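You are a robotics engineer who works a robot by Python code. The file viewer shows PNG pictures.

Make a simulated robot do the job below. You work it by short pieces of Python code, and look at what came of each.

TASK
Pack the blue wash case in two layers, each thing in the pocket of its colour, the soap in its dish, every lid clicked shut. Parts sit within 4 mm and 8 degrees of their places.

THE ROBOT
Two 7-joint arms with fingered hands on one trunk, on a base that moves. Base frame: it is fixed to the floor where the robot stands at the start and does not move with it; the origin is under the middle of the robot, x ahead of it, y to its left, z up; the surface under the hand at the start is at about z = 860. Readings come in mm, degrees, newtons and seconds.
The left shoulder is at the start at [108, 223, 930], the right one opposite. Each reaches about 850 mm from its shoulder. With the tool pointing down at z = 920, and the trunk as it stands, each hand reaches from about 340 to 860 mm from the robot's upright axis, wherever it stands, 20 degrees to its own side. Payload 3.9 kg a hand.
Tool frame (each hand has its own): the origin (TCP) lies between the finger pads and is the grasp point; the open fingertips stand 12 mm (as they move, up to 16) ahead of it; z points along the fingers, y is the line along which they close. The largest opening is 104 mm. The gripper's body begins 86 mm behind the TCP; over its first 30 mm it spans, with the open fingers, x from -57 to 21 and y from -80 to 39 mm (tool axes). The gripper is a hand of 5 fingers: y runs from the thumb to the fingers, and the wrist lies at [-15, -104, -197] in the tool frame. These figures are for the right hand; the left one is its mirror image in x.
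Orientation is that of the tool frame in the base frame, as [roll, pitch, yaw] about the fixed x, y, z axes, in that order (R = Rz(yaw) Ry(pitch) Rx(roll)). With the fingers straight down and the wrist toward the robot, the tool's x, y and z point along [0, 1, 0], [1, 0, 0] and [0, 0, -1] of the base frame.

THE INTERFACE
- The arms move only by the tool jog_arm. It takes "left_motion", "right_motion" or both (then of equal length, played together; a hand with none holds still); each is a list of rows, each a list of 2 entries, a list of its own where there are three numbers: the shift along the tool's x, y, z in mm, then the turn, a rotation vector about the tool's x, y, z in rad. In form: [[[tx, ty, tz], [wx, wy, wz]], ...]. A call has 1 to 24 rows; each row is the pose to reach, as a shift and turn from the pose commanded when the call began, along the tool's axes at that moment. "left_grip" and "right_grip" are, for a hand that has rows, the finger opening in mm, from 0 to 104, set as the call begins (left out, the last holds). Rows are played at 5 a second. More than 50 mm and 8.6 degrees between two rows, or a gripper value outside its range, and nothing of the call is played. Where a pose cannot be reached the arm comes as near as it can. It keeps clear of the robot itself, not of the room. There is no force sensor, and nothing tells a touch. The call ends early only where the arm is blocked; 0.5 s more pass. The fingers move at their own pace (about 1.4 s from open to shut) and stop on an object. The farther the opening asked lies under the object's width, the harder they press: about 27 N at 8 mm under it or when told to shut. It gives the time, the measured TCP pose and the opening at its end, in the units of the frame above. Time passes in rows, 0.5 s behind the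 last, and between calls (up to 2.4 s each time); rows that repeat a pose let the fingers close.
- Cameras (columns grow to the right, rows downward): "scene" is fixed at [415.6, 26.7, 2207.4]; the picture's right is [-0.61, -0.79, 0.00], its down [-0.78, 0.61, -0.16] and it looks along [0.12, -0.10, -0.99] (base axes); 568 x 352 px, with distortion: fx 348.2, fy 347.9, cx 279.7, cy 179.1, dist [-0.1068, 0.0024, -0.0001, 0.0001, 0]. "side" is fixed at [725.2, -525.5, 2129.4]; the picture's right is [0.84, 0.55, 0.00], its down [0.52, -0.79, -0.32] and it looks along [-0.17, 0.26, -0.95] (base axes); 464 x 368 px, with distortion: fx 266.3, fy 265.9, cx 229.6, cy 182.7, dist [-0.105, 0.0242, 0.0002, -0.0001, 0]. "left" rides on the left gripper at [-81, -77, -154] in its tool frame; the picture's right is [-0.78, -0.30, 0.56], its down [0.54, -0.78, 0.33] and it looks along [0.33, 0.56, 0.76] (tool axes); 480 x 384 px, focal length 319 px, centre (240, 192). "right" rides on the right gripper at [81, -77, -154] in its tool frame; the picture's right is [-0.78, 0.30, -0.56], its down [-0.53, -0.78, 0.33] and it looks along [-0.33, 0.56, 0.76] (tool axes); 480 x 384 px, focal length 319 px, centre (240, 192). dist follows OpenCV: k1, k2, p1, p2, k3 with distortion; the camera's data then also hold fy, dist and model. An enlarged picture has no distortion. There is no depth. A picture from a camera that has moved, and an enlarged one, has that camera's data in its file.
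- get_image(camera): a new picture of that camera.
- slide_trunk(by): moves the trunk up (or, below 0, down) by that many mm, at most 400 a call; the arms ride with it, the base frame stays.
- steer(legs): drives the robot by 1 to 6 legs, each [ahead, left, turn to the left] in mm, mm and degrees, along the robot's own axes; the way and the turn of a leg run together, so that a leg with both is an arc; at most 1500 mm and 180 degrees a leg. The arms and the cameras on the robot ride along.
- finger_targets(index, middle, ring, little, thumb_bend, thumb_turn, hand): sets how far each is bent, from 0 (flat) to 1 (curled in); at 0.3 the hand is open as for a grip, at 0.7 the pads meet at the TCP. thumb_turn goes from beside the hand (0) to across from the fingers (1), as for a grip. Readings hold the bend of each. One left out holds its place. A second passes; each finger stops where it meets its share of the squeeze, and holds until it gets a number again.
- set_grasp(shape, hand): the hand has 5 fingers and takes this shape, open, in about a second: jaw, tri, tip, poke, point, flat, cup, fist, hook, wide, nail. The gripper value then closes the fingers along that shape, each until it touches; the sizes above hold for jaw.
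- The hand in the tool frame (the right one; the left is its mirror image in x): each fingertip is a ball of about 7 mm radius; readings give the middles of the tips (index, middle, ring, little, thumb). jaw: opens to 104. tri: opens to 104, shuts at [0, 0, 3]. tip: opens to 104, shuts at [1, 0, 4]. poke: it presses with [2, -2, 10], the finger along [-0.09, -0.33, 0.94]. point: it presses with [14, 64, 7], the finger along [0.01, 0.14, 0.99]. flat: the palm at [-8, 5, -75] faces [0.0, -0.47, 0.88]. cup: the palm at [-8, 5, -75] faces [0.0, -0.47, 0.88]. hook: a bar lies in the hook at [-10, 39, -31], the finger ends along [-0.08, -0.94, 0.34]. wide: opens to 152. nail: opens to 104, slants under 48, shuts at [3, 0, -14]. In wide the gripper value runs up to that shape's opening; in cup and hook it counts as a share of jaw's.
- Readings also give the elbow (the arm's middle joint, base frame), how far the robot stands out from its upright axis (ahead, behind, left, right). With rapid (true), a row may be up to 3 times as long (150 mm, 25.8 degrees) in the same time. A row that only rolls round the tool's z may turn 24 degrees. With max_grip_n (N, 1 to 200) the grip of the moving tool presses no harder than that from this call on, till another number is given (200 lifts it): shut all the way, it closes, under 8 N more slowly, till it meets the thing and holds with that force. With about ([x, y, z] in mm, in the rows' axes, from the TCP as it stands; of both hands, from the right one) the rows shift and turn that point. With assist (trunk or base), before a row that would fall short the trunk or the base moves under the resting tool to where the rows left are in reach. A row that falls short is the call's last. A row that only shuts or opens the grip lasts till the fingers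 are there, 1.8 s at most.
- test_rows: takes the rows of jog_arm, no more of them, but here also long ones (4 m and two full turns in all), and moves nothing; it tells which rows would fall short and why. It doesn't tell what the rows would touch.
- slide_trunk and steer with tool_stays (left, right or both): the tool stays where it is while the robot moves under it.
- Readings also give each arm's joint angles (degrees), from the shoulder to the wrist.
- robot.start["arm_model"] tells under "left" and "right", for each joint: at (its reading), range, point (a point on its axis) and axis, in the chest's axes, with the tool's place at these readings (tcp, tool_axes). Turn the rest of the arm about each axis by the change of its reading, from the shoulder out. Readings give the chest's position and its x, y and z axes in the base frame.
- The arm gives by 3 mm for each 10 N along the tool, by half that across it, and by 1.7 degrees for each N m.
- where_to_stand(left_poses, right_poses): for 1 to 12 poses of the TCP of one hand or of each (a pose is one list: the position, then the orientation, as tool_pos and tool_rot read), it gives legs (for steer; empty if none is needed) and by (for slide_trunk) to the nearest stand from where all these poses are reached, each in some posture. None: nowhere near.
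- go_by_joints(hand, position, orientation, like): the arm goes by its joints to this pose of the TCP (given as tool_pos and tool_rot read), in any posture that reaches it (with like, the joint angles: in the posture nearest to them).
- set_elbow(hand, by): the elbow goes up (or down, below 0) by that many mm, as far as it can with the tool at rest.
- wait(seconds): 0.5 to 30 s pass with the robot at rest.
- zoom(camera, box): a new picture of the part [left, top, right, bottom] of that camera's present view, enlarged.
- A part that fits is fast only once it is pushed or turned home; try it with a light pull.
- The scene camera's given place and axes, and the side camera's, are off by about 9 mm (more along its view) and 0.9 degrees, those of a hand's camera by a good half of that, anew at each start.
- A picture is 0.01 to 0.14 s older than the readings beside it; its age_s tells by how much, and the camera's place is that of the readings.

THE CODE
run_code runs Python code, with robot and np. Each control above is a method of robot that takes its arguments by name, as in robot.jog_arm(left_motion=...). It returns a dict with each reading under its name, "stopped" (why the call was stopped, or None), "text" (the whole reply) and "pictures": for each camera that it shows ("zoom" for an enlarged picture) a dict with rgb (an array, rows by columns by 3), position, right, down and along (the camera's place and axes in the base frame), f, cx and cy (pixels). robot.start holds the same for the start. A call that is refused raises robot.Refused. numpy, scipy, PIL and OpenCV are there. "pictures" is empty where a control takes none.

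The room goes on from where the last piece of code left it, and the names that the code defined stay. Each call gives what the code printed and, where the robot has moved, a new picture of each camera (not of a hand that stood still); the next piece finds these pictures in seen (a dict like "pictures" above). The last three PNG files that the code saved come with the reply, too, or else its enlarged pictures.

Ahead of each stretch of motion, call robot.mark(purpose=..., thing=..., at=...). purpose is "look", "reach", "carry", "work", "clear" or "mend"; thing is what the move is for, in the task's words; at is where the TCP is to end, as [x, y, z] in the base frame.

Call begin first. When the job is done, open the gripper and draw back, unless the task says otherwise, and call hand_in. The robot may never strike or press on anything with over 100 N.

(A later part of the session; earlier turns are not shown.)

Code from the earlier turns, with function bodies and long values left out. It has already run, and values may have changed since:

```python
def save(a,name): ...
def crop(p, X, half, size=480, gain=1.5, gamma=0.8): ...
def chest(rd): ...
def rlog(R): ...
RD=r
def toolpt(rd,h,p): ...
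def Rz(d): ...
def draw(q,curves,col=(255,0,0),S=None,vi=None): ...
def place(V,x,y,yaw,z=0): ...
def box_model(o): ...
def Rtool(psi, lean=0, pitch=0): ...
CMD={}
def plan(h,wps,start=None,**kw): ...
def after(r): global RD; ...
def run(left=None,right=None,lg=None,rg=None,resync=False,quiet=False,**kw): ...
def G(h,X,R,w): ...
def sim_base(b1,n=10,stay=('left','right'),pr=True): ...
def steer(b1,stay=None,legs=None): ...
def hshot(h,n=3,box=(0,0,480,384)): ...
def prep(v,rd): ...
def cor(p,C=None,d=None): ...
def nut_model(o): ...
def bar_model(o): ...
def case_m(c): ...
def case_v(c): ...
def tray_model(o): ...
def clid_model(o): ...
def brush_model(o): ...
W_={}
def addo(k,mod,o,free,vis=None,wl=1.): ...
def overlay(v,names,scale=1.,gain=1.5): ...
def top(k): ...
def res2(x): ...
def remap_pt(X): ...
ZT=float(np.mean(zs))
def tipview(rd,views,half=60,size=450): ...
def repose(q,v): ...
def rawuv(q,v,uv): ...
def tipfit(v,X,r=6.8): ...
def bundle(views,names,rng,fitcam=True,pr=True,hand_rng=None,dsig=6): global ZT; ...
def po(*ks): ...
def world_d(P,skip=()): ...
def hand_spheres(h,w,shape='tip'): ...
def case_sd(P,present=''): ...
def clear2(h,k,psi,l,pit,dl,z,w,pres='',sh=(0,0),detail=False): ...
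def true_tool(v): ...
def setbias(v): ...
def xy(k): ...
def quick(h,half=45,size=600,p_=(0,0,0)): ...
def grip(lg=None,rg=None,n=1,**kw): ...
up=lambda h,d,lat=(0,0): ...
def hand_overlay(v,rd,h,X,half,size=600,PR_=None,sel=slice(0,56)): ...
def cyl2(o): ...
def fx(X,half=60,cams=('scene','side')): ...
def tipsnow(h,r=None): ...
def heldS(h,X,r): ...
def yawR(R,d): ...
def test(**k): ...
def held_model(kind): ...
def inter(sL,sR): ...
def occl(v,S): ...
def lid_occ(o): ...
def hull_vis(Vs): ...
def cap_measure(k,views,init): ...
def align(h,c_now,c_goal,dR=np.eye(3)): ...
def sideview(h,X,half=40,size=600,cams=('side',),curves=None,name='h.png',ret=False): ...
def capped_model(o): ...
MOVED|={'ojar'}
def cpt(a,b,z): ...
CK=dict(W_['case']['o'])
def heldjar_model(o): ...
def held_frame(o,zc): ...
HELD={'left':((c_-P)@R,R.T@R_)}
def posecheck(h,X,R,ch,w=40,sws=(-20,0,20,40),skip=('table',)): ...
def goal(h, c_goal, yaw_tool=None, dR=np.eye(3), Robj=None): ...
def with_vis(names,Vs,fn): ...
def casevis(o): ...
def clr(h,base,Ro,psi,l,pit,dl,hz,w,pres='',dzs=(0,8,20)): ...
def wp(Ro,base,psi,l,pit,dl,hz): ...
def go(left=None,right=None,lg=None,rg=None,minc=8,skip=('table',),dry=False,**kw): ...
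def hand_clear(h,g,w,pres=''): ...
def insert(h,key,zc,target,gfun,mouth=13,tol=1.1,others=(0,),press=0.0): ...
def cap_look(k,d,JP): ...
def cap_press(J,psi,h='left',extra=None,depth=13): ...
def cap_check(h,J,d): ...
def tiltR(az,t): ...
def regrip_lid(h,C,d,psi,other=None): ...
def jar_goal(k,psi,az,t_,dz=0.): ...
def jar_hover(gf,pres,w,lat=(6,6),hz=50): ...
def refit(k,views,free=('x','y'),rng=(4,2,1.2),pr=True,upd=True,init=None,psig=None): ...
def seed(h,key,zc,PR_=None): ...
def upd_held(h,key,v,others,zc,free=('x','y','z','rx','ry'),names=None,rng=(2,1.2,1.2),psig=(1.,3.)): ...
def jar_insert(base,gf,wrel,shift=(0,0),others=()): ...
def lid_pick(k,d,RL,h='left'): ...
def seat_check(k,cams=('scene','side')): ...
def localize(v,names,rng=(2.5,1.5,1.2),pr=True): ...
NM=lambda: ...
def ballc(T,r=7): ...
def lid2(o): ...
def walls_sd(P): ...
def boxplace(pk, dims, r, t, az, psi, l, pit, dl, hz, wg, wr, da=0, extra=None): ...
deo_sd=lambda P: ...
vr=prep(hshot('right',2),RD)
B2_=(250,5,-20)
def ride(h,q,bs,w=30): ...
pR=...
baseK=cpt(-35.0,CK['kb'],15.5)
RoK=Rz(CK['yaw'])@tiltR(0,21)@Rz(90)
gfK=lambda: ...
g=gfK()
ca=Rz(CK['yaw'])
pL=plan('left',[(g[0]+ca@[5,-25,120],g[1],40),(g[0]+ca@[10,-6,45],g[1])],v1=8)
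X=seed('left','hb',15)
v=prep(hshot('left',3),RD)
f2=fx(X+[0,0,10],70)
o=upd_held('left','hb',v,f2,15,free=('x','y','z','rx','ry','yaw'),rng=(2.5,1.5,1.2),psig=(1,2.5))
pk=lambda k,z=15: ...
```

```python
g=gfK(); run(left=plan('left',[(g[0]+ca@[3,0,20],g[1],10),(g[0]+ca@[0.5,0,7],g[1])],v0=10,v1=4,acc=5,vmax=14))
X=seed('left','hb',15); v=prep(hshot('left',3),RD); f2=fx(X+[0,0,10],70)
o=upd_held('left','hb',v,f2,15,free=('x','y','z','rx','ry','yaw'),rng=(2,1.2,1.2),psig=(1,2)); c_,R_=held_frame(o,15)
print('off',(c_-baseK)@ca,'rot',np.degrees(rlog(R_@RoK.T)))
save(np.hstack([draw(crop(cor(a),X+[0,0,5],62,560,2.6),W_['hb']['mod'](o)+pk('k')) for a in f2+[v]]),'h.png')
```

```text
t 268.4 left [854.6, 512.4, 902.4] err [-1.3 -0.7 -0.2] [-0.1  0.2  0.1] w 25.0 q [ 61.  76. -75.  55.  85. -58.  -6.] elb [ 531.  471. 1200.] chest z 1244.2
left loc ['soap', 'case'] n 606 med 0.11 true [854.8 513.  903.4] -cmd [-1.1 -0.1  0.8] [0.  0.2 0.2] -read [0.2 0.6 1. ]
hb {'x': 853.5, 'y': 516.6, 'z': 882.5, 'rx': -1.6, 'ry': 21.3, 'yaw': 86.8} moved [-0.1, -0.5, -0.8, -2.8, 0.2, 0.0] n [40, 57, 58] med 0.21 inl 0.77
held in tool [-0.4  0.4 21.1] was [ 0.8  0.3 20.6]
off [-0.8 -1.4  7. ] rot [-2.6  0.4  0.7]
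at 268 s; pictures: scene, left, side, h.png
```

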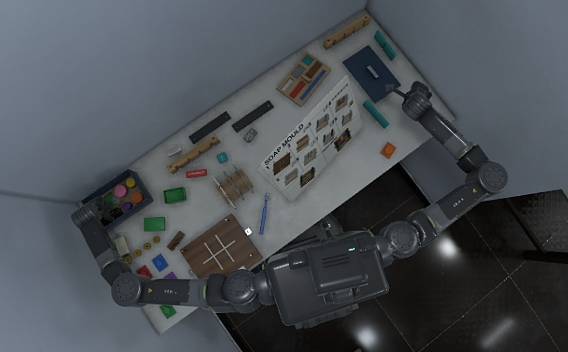

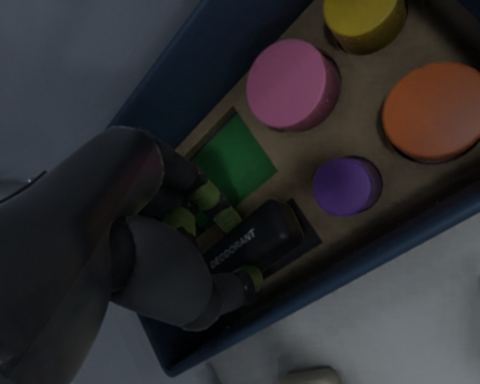

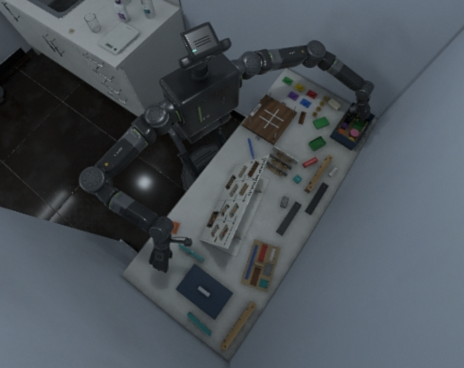

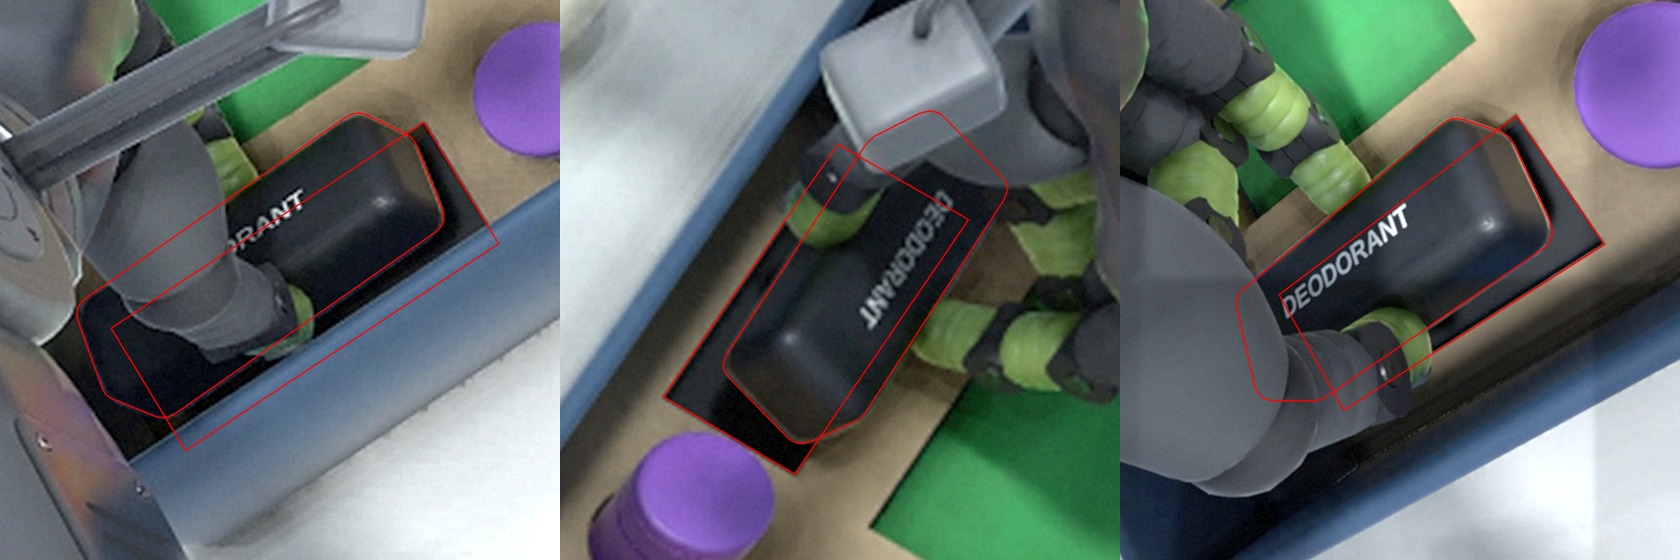

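```python
P,R=CMD['left']
run(left=[(P+ca@[0.4,0.9,-2.5],R),(P+ca@[0.4,0.9,-5.5],R),(P+ca@[0.4,0.9,-7.8],R)]); tipsnow('left')
robot.mark(purpose='clear',thing='deodorant',at=(CMD['left'][0]+[0,0,110]).tolist())
P,R=CMD['left']
run(left=[(P+ca@[1.5,0,1.5],R),(P+ca@[2,0,2],R)],lg=35); tipsnow('left')
addo('inb',box_model,dict(x=0,y=0,yaw=86.6,a=77,b=27.8,h=21,r=4,z=ZT+5),'x y yaw'); c_=cpt(CK['ka'],CK['kb'],5); W_['inb']['o'].update(x=c_[0],y=c_[1])
v=prep(hshot('left',2),RD); localize(v,['case']); f2=fx(c_+[0,0,10],70)
save(np.hstack([draw(crop(cor(a),c_+[0,0,10],62,560,2.6),box_model(W_['inb']['o'])) for a in f2+[v]]),'h.png')
```

```text
t 269.5 left [856.1, 513.2, 895.9] err [ 0.9 -0.7  0.3] [-0.1  0.  -0.1] w 25.0 q [ 60.  75. -75.  54.  86. -57.  -7.] elb [ 537.  472. 1197.] chest z 1244.2
left tips [0.2, 19.5, 3.7] [0.3, -18.1, 3.2] sep 37.6 mid [855.6 514.  892.5] h [24.6 38.3]
t 270.3 left [857.0, 513.3, 897.0] err [-0.2 -0.5 -0.6] [-0.1  0.  -0.1] w 29.1 q [ 61.  75. -75.  53.  86. -57.  -7.] elb [ 535.  470. 1195.] chest z 1244.2
left tips [0.5, 23.1, 3.3] [1.4, -21.7, 2.5] sep 44.8 mid [856.8 514.7 894.2] h [24.9 41.4]
left loc ['case'] n 543 med 0.10 true [857.5 513.7 897.3] -cmd [ 0.3 -0.  -0.3] [-0.  0.  0.] -read [0.5 0.4 0.3]
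at 270 s; pictures: scene, left, side, h.png
```

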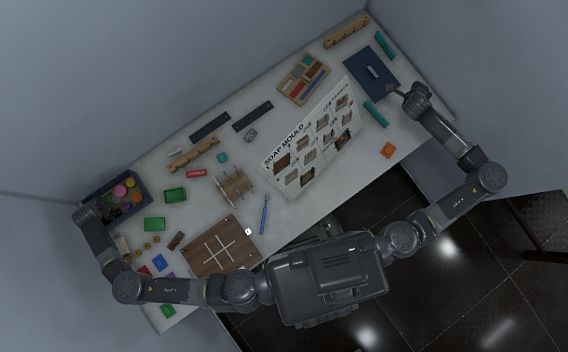

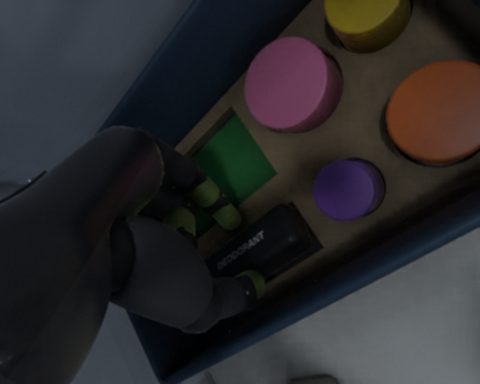

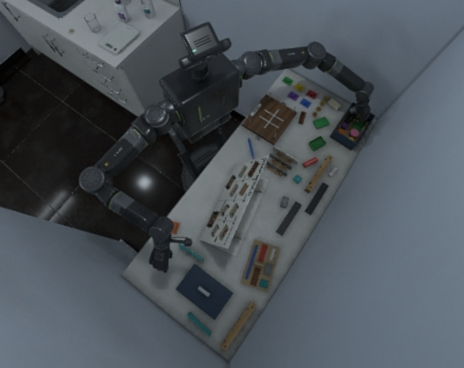

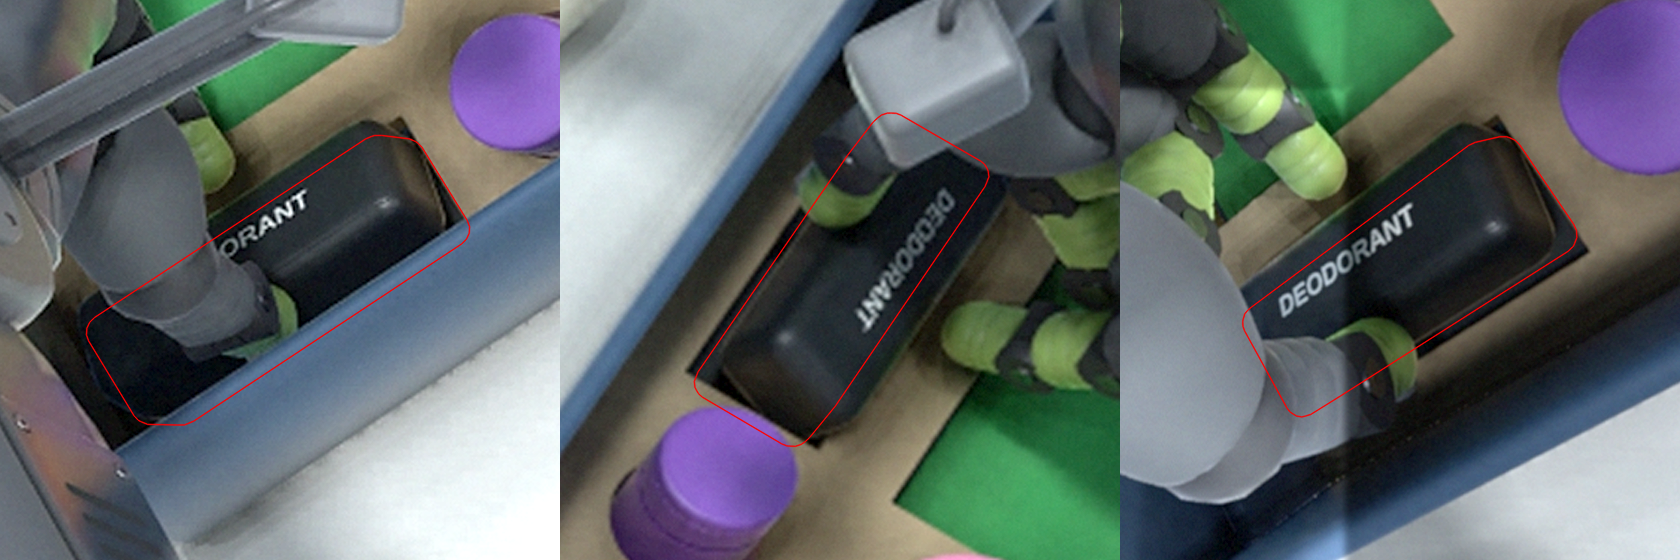

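```python
r=robot.get_image(camera='left'); print([ (k,r[k]) for k in r if k in('clock','left_gripper_width','left_fingertips')])
v=prep(hshot('left',2),RD); localize(v,['case']); f2=fx(c_+[0,0,10],70)
save(np.hstack([draw(crop(cor(a),c_+[0,0,10],62,560,2.6),box_model(W_['inb']['o'])) for a in f2+[v]]),'h.png')
```

```text
[]
left loc ['case'] n 539 med 0.10 true [857.5 513.8 897.3] -cmd [ 0.3  0.  -0.3] [-0.  0.  0.] -read [0.5 0.5 0.3]
at 270 s; pictures: h.png
```

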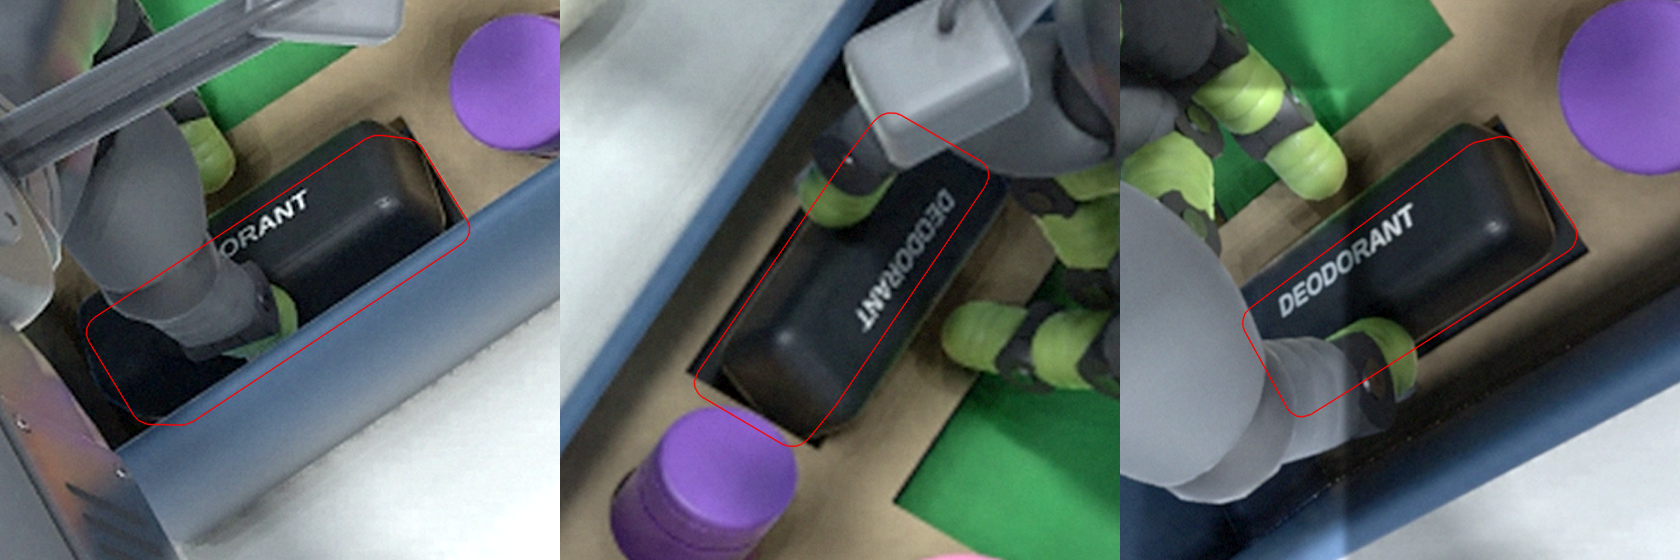

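```python
ims=[]
for z0,ry0 in((ZT+10.5,21),(ZT+14,21)):
    o=refit('hb',f2+[v],free=('x','y','z','rx','ry','yaw'),init=dict(x=852.5,y=517.5,z=z0-1,rx=1.2,ry=ry0,yaw=86.6),rng=(3,2,1.2),psig=(3,6),upd=False)
    c2,R_=held_frame(o,15); print('base in case',((c2-cpt(0,0,0))@ca).round(1),'lowest',(W_['hb']['mod'](o)[0][1][:,2].min()-ZT).round(1))
    ims.append(np.hstack([draw(crop(cor(a),c_+[0,0,10],55,520,3.2),W_['hb']['mod'](o)) for a in f2+[v]]))
ims.append(np.hstack([crop(cor(a),c_+[0,0,10],55,520,4.5)['rgb'] for a in f2+[v]]))
save(np.vstack([ims[0],ims[2]]),'h.png')
```

```text
hb {'x': 852.6, 'y': 514.8, 'z': 869.3, 'rx': 3.0, 'ry': 24.4, 'yaw': 87.1} moved [0.1, -2.7, -1.3, 1.8, 3.4, 0.5] n [20, 51, 52] med 0.17 inl 0.80
base in case [-37.4  53.6   9.6] lowest 4.1
hb {'x': 852.9, 'y': 517.9, 'z': 869.7, 'rx': 2.6, 'ry': 27.1, 'yaw': 87.0} moved [0.4, 0.4, -4.4, 1.4, 6.1, 0.4] n [23, 51, 54] med 0.17 inl 0.77
base in case [-37.9  56.5  10.3] lowest 4.7
at 270 s; pictures: h.png
```

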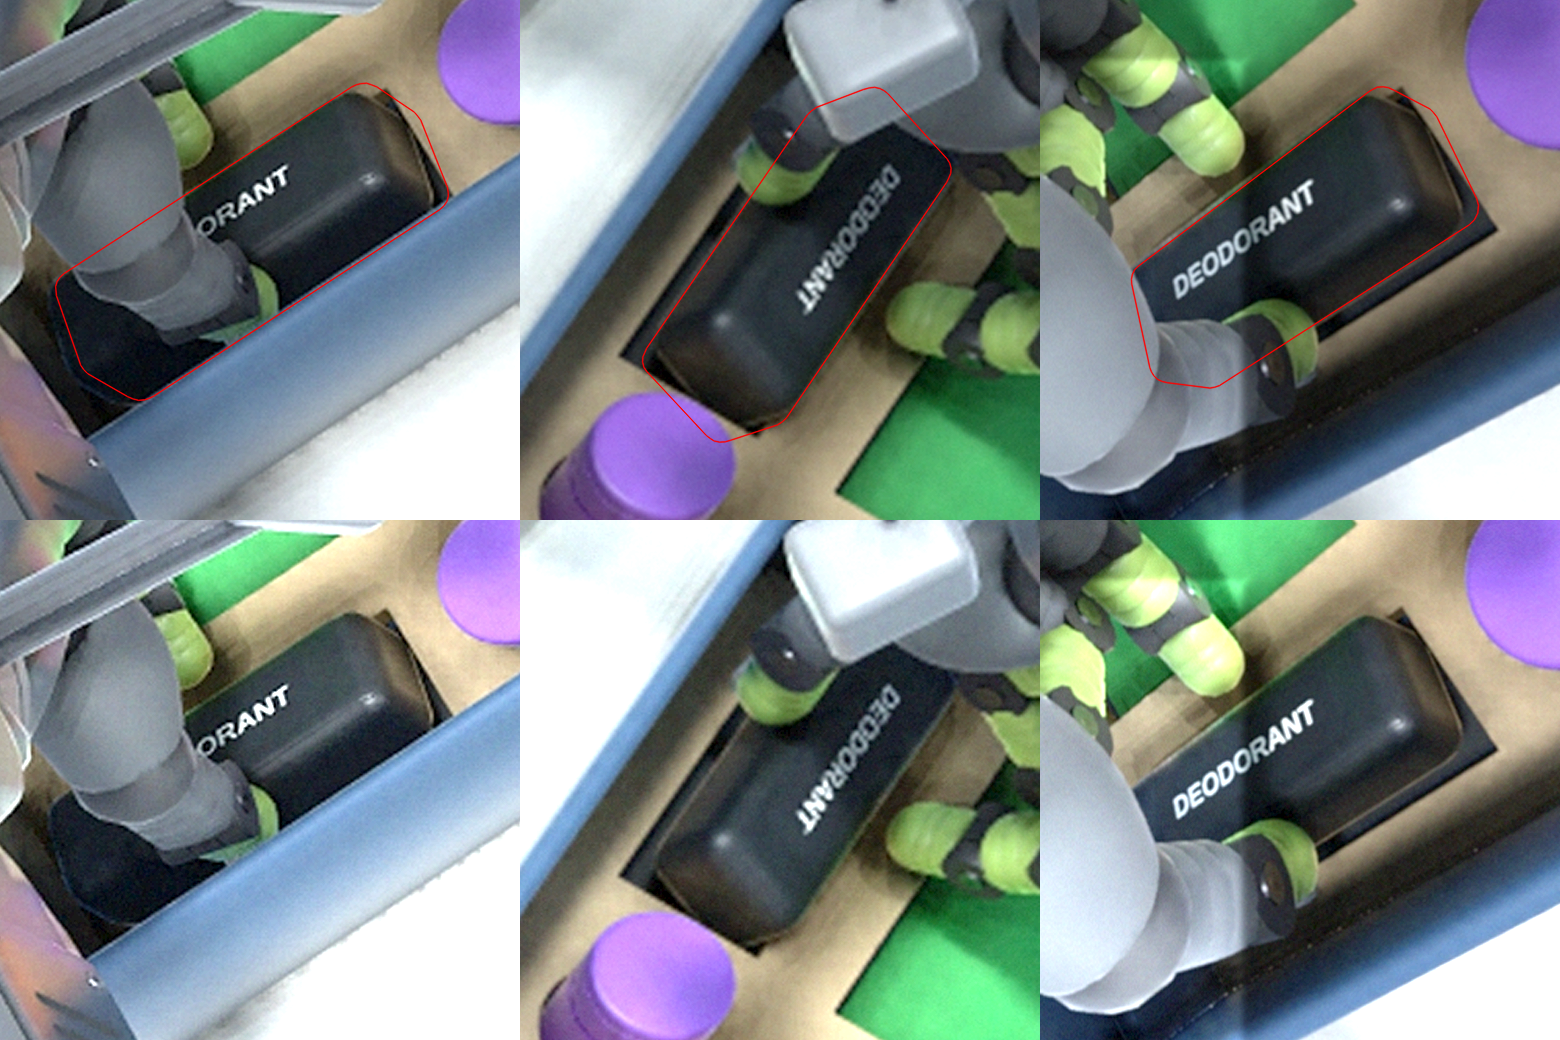

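```python
r=robot.wait(seconds=0.5); after(r); tipsnow('left'); print(r['clock'],r['left_gripper_width'])
v=prep(hshot('left',2),RD); localize(v,['case']); f2=fx(c_+[0,0,10],70)
save(np.hstack([draw(crop(cor(a),c_+[0,0,10],55,560,3.5),box_model(W_['inb']['o'])) for a in f2+[v]]),'h.png')
```

```text
left tips [-0.1, 23.9, 4.3] [1.4, -25.7, 3.2] sep 49.6 mid [855.  514.6 893.9] h [23.6 42.2]
270.8 32.4
left loc ['case'] n 535 med 0.10 true [857.6 513.7 897.3] -cmd [ 0.4 -0.1 -0.2] [-0.  0.  0.] -read [0.6 0.4 0.3]
at 271 s; pictures: scene, left, side, h.png
```

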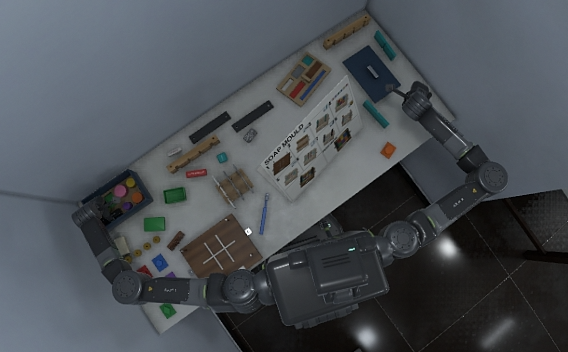

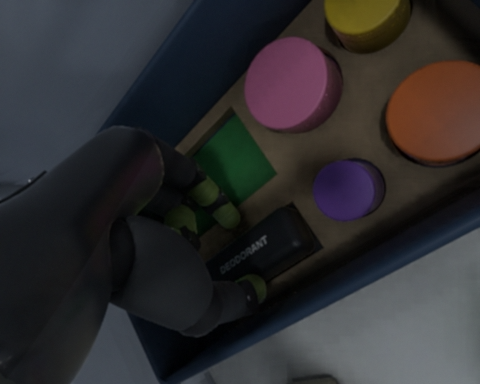

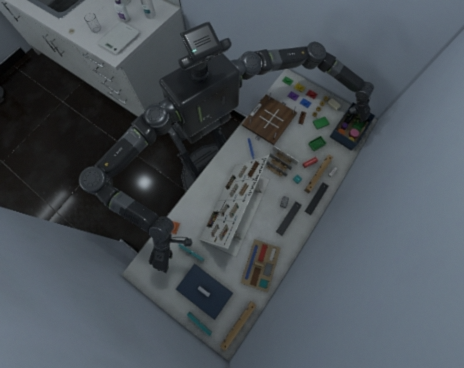

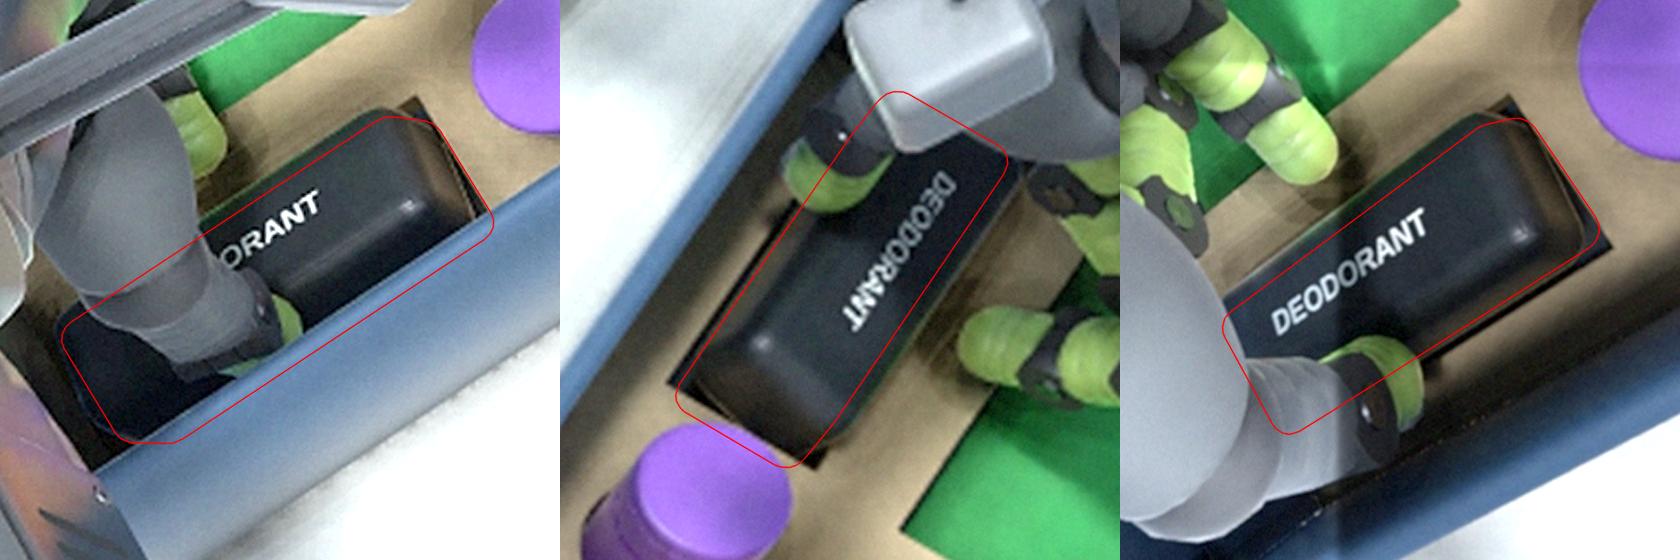

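```python
RS=Rtool(W_['soap']['o']['yaw']+90,0,-1.2); XS=np.r_[xy('soap'),ZT+14.3]; PS=G('left',XS,RS,41)
print(posecheck('left',XS,RS,chest(RD),53))
P,R=CMD['left']
pL=plan('left',[(P+ca@[4,-1,25],R,10),(P+ca@[8,-25,125],Rtool(5,-5,10),40),(np.array([770,500,1020.]),Rtool(45,0,-1.2),50),(PS+[0,-12,90],RS,30),(PS+[0,-3,35],RS)],v0=5,acc=7,v1=8)
go(left=pL,minc=3,dry=True)
```

```text
wallL   23 |  -7/73   -9/48    7/41   46/59 
left rows 20 ikerr 0.2 jm 38 q [ 59.  97. -88.  97.  49. -70. 113.] elb [ 437.  524. 1256.] | hand-caseN 5@0, hand-caseL 8@0, hand-wallL 30@19, hand-caseF 32@1, arm-wallL 36@11
NOT RUN []
at 271 s; pictures: none, as the robot has not moved
```

```python
go(left=pL[:7],minc=3)
robot.mark(purpose='reach',thing='soap',at=PS.tolist())
go(left=pL[7:],lg=53,minc=8); tipsnow('left')
f2=fx(c_+[0,0,10],70); W_['inb']['vis']=casevis
o=refit('inb',f2,free=('x','y','yaw','z'),rng=(3,2,1.2)); print('deo in case',((np.r_[o['x'],o['y'],o['z']]-cpt(CK['ka'],CK['kb'],5))@ca).round(1))
v=prep(hshot('left',3),RD); localize(v,NM()); setbias(v); os_=refit('soap',[v]+fx(XS,70),free=('x','y','yaw','a','b','h'),upd=False)
save(np.hstack([draw(crop(cor(a),c_+[0,0,10],55,520,3.),box_model(o)) for a in f2]+[draw(crop(cor(v),XS,65,520,2),box_model(os_))]),'h.png')
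```

```text
left rows 7 ikerr 0.2 jm 51 q [ 69.  91. -71.  82.  74. -63.  27.] elb [ 470.  512. 1244.] | hand-caseN 5@0, hand-caseL 8@0, hand-caseF 32@1, arm-wallL 52@6, hand-wallB 57@2
t 272.8 left [845.2, 489.5, 1020.1] err [-0.3 -1.1 -2. ] [-0.3 -0.3 -0.1] w 35.2 q [ 66.  91. -69.  82.  74. -62.  27.] elb [ 470.  512. 1247.] chest z 1244.2
left rows 13 ikerr 0.2 jm 38 q [ 57.  97. -86.  97.  50. -70. 113.] elb [ 438.  524. 1257.] | hand-wallL 27@12, arm-wallL 36@4, hand-nuts 43@12, hand-caseN 61@6, hand-caseL 61@12
t 276.5 left [735.9, 550.9, 912.5] err [ 0.9 -2.1 -1.2] [-0.   0.  -0.1] w 51.2 q [ 59.  97. -88.  97.  49. -70. 113.] elb [ 438.  523. 1258.] chest z 1246.0
left tips [0.3, 33.1, 3.7] [0.4, -33.1, 2.8] sep 66.2 mid [735.6 551.1 909.3] h [48.4 47.9]
inb {'x': 850.8, 'y': 519.3, 'yaw': 86.5, 'z': 866.6} moved [3.1, 1.8, -0.1, 0.6] n [16, 44] med 0.16 inl 0.75
deo in case [3.  2.  0.6]
left loc ['soap', 'case', 'nut2', 'tR'] n 239 med 0.36 true [735.2 552.8 913.1] -cmd [ 0.2 -0.2 -0.5] [0.1 0.  0. ] -read [-0.7  1.9  0.6]
soap {'x': 735.5, 'y': 555.9, 'yaw': -15.3, 'a': 69.5, 'b': 40.6, 'h': 20.6} moved [0.5, -0.2, -0.3, 1.2, -0.1, 0.7] n [88, 88] med 0.11 inl 0.84
at 277 s; pictures: scene, left, side, h.png
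```

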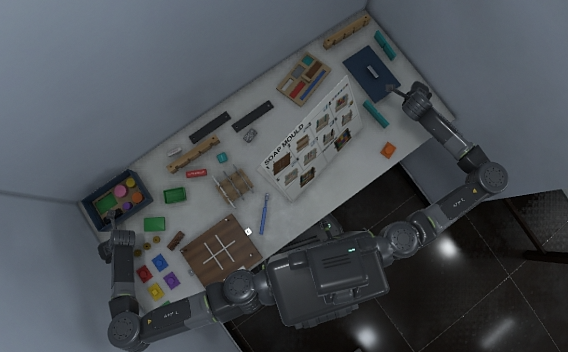

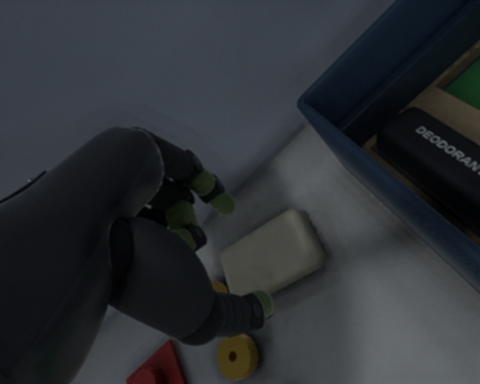

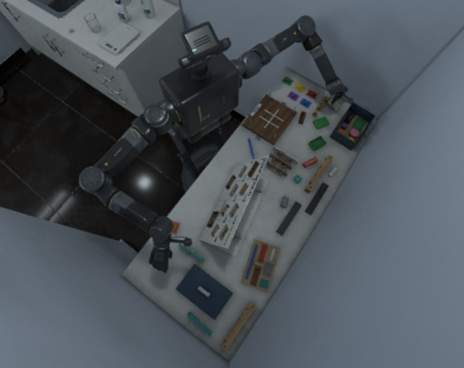

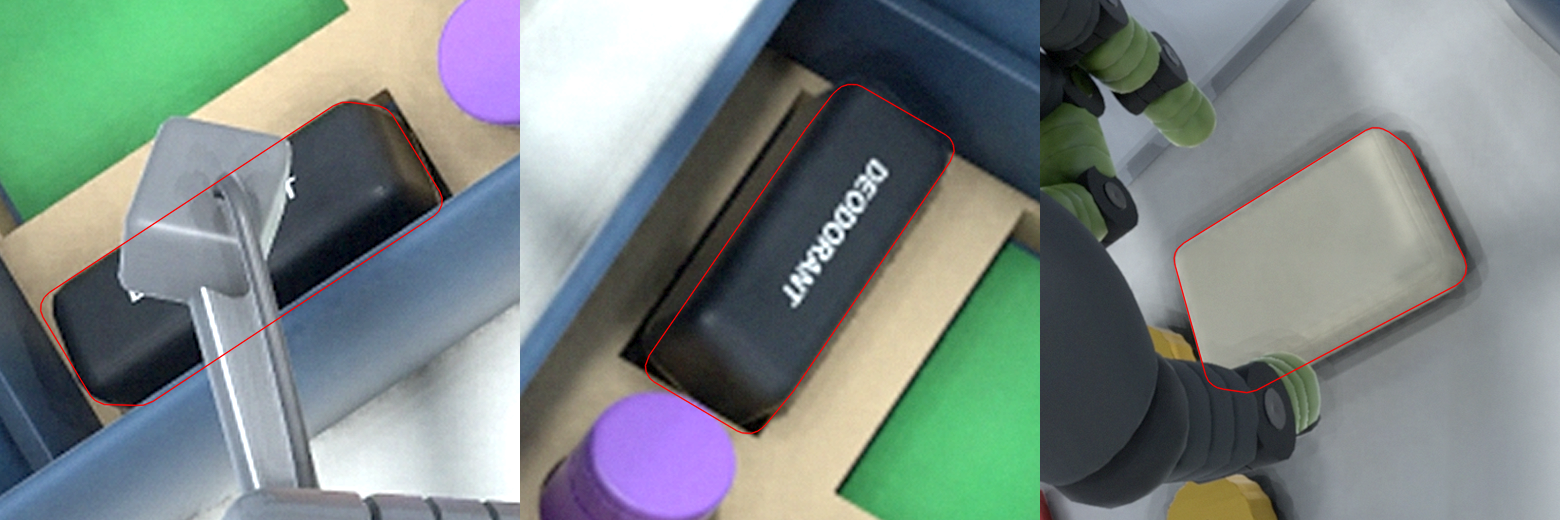

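```python
vh=v; f2=fx(c_+[0,0,10],70); ims=[]
for ry0,z0,a0 in((0,5,2.5),(12,7.5,0),(20,9,-1)):
    cc=cpt(CK['ka']+a0,CK['kb']+1.5,z0)+[15*np.sin(np.radians(ry0)),0,0]
    o=refit('hb',f2+[vh],free=('x','y','z','rx','ry','yaw'),init=dict(x=cc[0],y=cc[1],z=cc[2],rx=0,ry=ry0,yaw=86.6),rng=(2,1.2,1.2),psig=(2,5),upd=False)
    c2,R_=held_frame(o,15); print('base in case',((c2-cpt(CK['ka'],CK['kb'],0))@ca).round(1),'lowest',(W_['hb']['mod'](o)[0][1][:,2].min()-ZT).round(1))
    ims.append(draw(crop(cor(f2[1]),c_+[0,0,10],52,520,3.5),W_['hb']['mod'](o)))
save(np.vstack([np.hstack(ims),np.hstack([crop(cor(a),c_+[0,0,10],52,520,4.5)['rgb'] for a in f2+[vh]])]),'h.png')
```

```text
hb {'x': 850.7, 'y': 518.6, 'z': 867.9, 'rx': -1.1, 'ry': 9.3, 'yaw': 86.2} moved [0.4, -0.3, 1.9, -1.1, 9.3, -0.4] n [19, 47, 38] med 0.12 inl 0.87
base in case [0.5 0.8 7.1] lowest 4.5
hb {'x': 851.6, 'y': 517.8, 'z': 868.0, 'rx': 2.4, 'ry': 19.0, 'yaw': 88.6} moved [0.6, -1.3, -0.6, 2.4, 7.0, 2.0] n [19, 54, 41] med 0.26 inl 0.73
base in case [-1.1  0.8  7.7] lowest 3.1
hb {'x': 850.3, 'y': 516.9, 'z': 870.4, 'rx': 1.8, 'ry': 22.5, 'yaw': 86.1} moved [-1.6, -2.2, 0.3, 1.8, 2.5, -0.5] n [21, 80, 72] med 0.23 inl 0.79
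base in case [-3.1 -0.4 10.5] lowest 6.2
at 277 s; pictures: h.png
```

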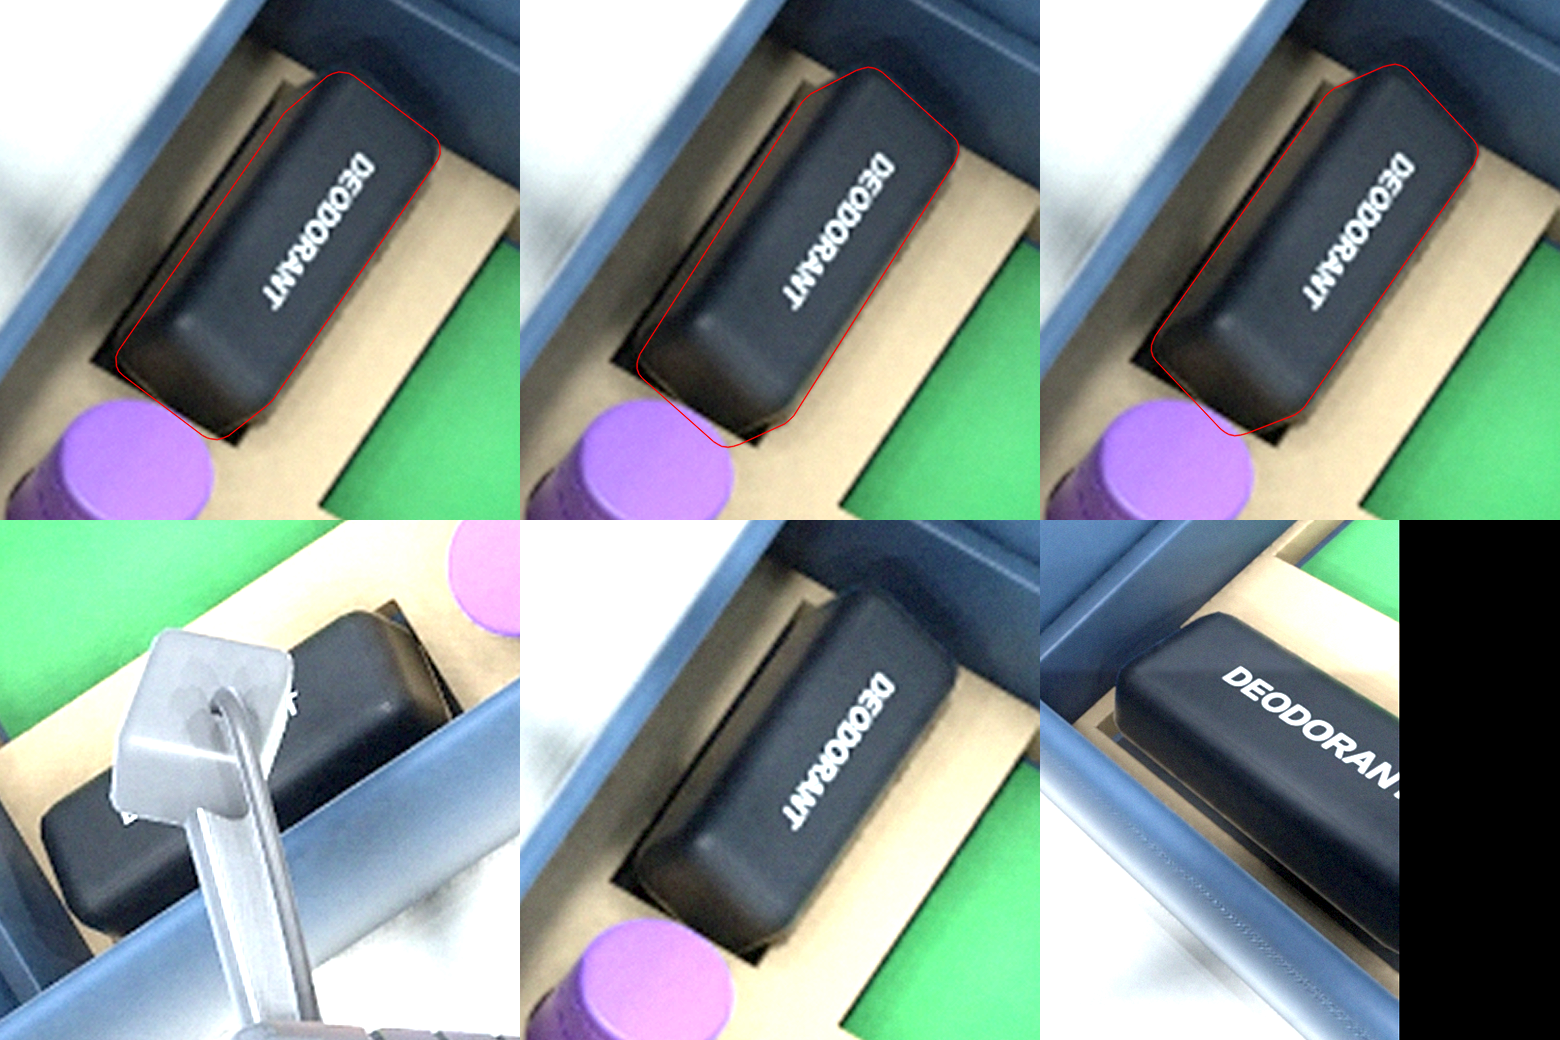

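```python
W_['soap']['o'].update(os_); v['d']=np.zeros(6); localize(v,['soap']); setbias(v)
RS=Rtool(os_['yaw']+90,0,-1.2); XS=np.r_[xy('soap'),ZT+14.8]; PS=G('left',XS,RS,41)
run(left=plan('left',[(PS,RS)],v0=10,v1=4,acc=4)); tipsnow('left')
v=prep(hshot('left',2),RD); P,R=localize(v,['soap']); T=P+np.array(RD['left_fingertips'])[[0,4]]@R.T; print((T-np.r_[xy('soap'),ZT])@Rz(os_['yaw']))
fd=fx(np.r_[xy('dish'),ZT+15],60); fl=fx(np.r_[xy('dishlid'),ZT+5],60)
save(np.vstack([np.hstack([crop(cor(a),np.r_[xy('dish'),ZT+15],55,600,2.2)['rgb'] for a in fd]),np.hstack([crop(cor(fl[1]),np.r_[xy('dishlid'),ZT+5],55,600,2.2)['rgb'],draw(crop(cor(v),XS,55,600,2),box_model(os_)+ballc(T))])]),'h.png')
```

```text
left loc ['soap'] n 88 med 0.09 true [735.3 552.8 913.1] -cmd [ 0.1 -0.  -0. ] [-0.   0.  -0.1] -read [-0.6  1.9  0.6]
t 277.8 left [735.5, 556.1, 878.3] err [ 0.   0.3 -0.9] [-0.4 -0.3  0.1] w 51.2 q [ 56.  94. -91.  93.  48. -65. 116.] elb [ 453.  519. 1244.] chest z 1246.0
left tips [0.3, 33.1, 3.7] [0.4, -33.1, 2.8] sep 66.2 mid [735.2 556.2 875. ] h [14.1 13.9]
left loc ['soap'] n 64 med 0.08 true [736.1 556.7 879.1] -cmd [ 0.6  0.9 -0. ] [-0.3 -0.3  0.1] -read [0.6 0.6 0.8]
[[ -0.   34.1  14.9]
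 [  0.  -32.1  14.7]]
at 278 s; pictures: scene, left, side, h.png
```

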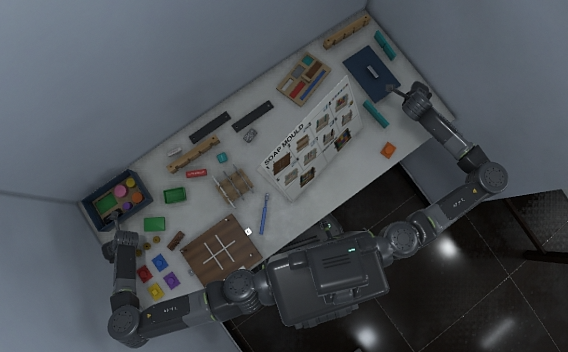

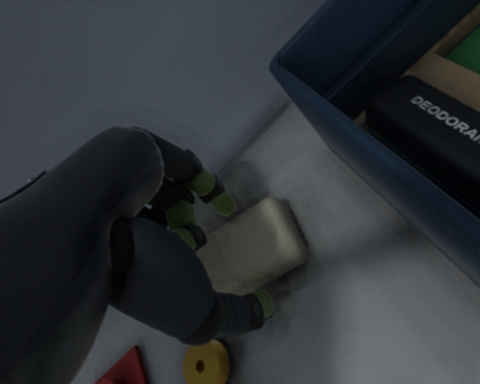

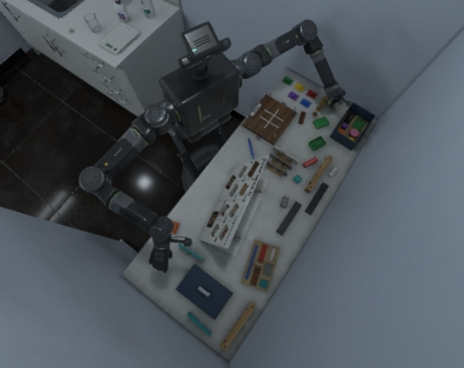

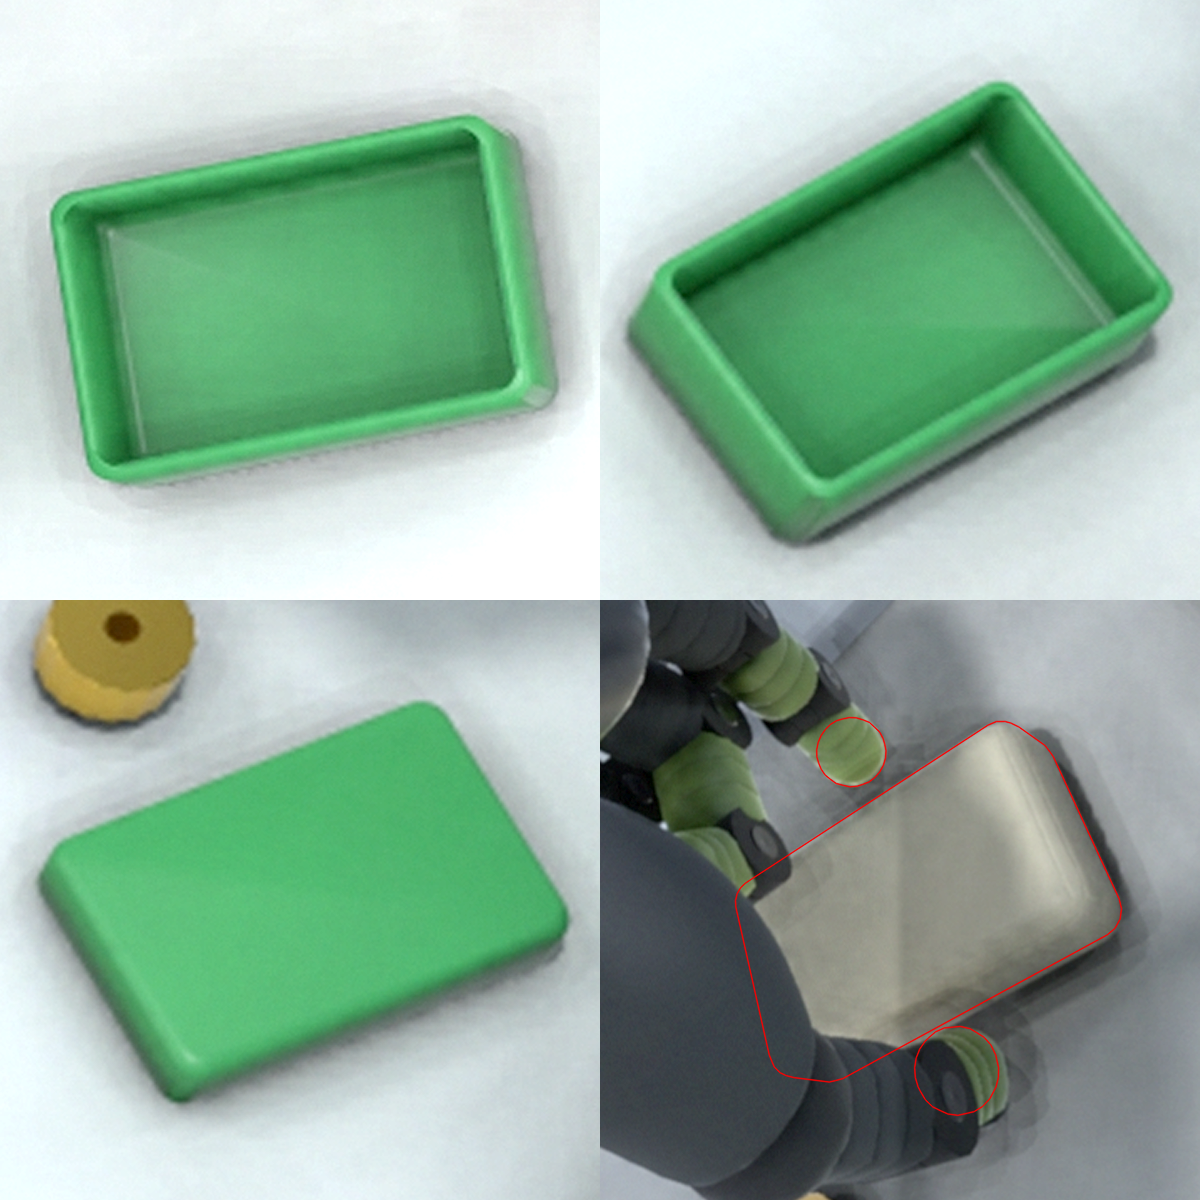

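```python
grip(lg=23,max_grip_n=16); tipsnow('left')
HELD['left']=((np.r_[xy('soap'),ZT]-P)@R,R.T@Rz(os_['yaw'])); MOVED.add('soap')
def rrect(a,b,r,z,n=6):
    return np.array([[sx*(a/2-r)+r*np.cos(t),sy*(b/2-r)+r*np.sin(t),z] for (sx,sy),t0 in zip(((1,1),(-1,1),(-1,-1),(1,-1)),(0,90,180,270)) for t in np.radians(t0+np.linspace(0,90,n))])
def dish_model(o):
    P=lambda V:place(V,o['x'],o['y'],o['yaw'],o['z'])
    return [('hull',P(np.vstack([rrect(o['a'],o['b'],4,z) for z in(1,o['h']-1)]+[rrect(o['a']-2,o['b']-2,3,z) for z in(0,o['h'])]))),('loop',P(rrect(o['ia'],o['ib'],1.5,o['h']-.5)))]
addo('dish2',dish_model,dict(W_['dish']['o'],ia=74,ib=46),'x y yaw')
od=refit('dish2',fd,free=('x','y','yaw','a','b','h','ia','ib'),rng=(2,1.2,1))
RDi=Rz(od['yaw']-180); gS=goal('left',np.r_[od['x'],od['y'],ZT+45],Robj=RDi); print(gS[0],np.degrees(np.arctan2(gS[1][1,1],gS[1][0,1])))
robot.mark(purpose='carry',thing='soap',at=(gS[0]-[0,0,27]).tolist())
run(left=plan('left',[up('left',28,(0,-2))],v0=4,v1=12,acc=5,vmax=14)); tipsnow('left')
vq=quick('left',60)
save(np.hstack([draw(crop(cor(a),np.r_[xy('dish'),ZT+15],55,550,2.2),dish_model(od)) for a in fd]+[crop(cor(vq),toolpt(RD,'left',[0,0,5]),55,550,2)['rgb']]),'h.png')
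```

```text
t 279.1 left [735.6, 556.1, 878.2] err [ 0.1  0.3 -1. ] [-0.4 -0.3  0.1] w 37.9 q [ 56.  94. -91.  93.  48. -65. 116.] elb [ 453.  519. 1244.] chest z 1246.0
left tips [-0.5, 24.8, 4.0] [0.6, -25.5, 3.9] sep 50.3 mid [735.5 555.8 874.2] h [13.5 12.8]
dish2 {'x': 766.3, 'y': 273.3, 'yaw': 63.3, 'a': 81.9, 'b': 53.6, 'h': 21.5, 'ia': 76.8, 'ib': 48.6} moved [0.3, 0.2, 0.1, 1.5, 1.8, -2.3, 2.8, 2.6] n [244, 252] med 0.10 inl 0.92
[767.  272.6 924.1] -26.513151765092864
t 280.3 left [736.2, 554.3, 905.9] err [ 0.7  0.5 -1.3] [-0.4 -0.3  0.1] w 37.8 q [ 58.  97. -88.  96.  49. -69. 113.] elb [ 441.  524. 1256.] chest z 1246.0
left tips [-0.5, 24.8, 4.0] [-0.2, -26.3, 2.8] sep 51.1 mid [736.4 553.5 902.5] h [41.2 41.6]
at 280 s; pictures: scene, left, side, h.png
```

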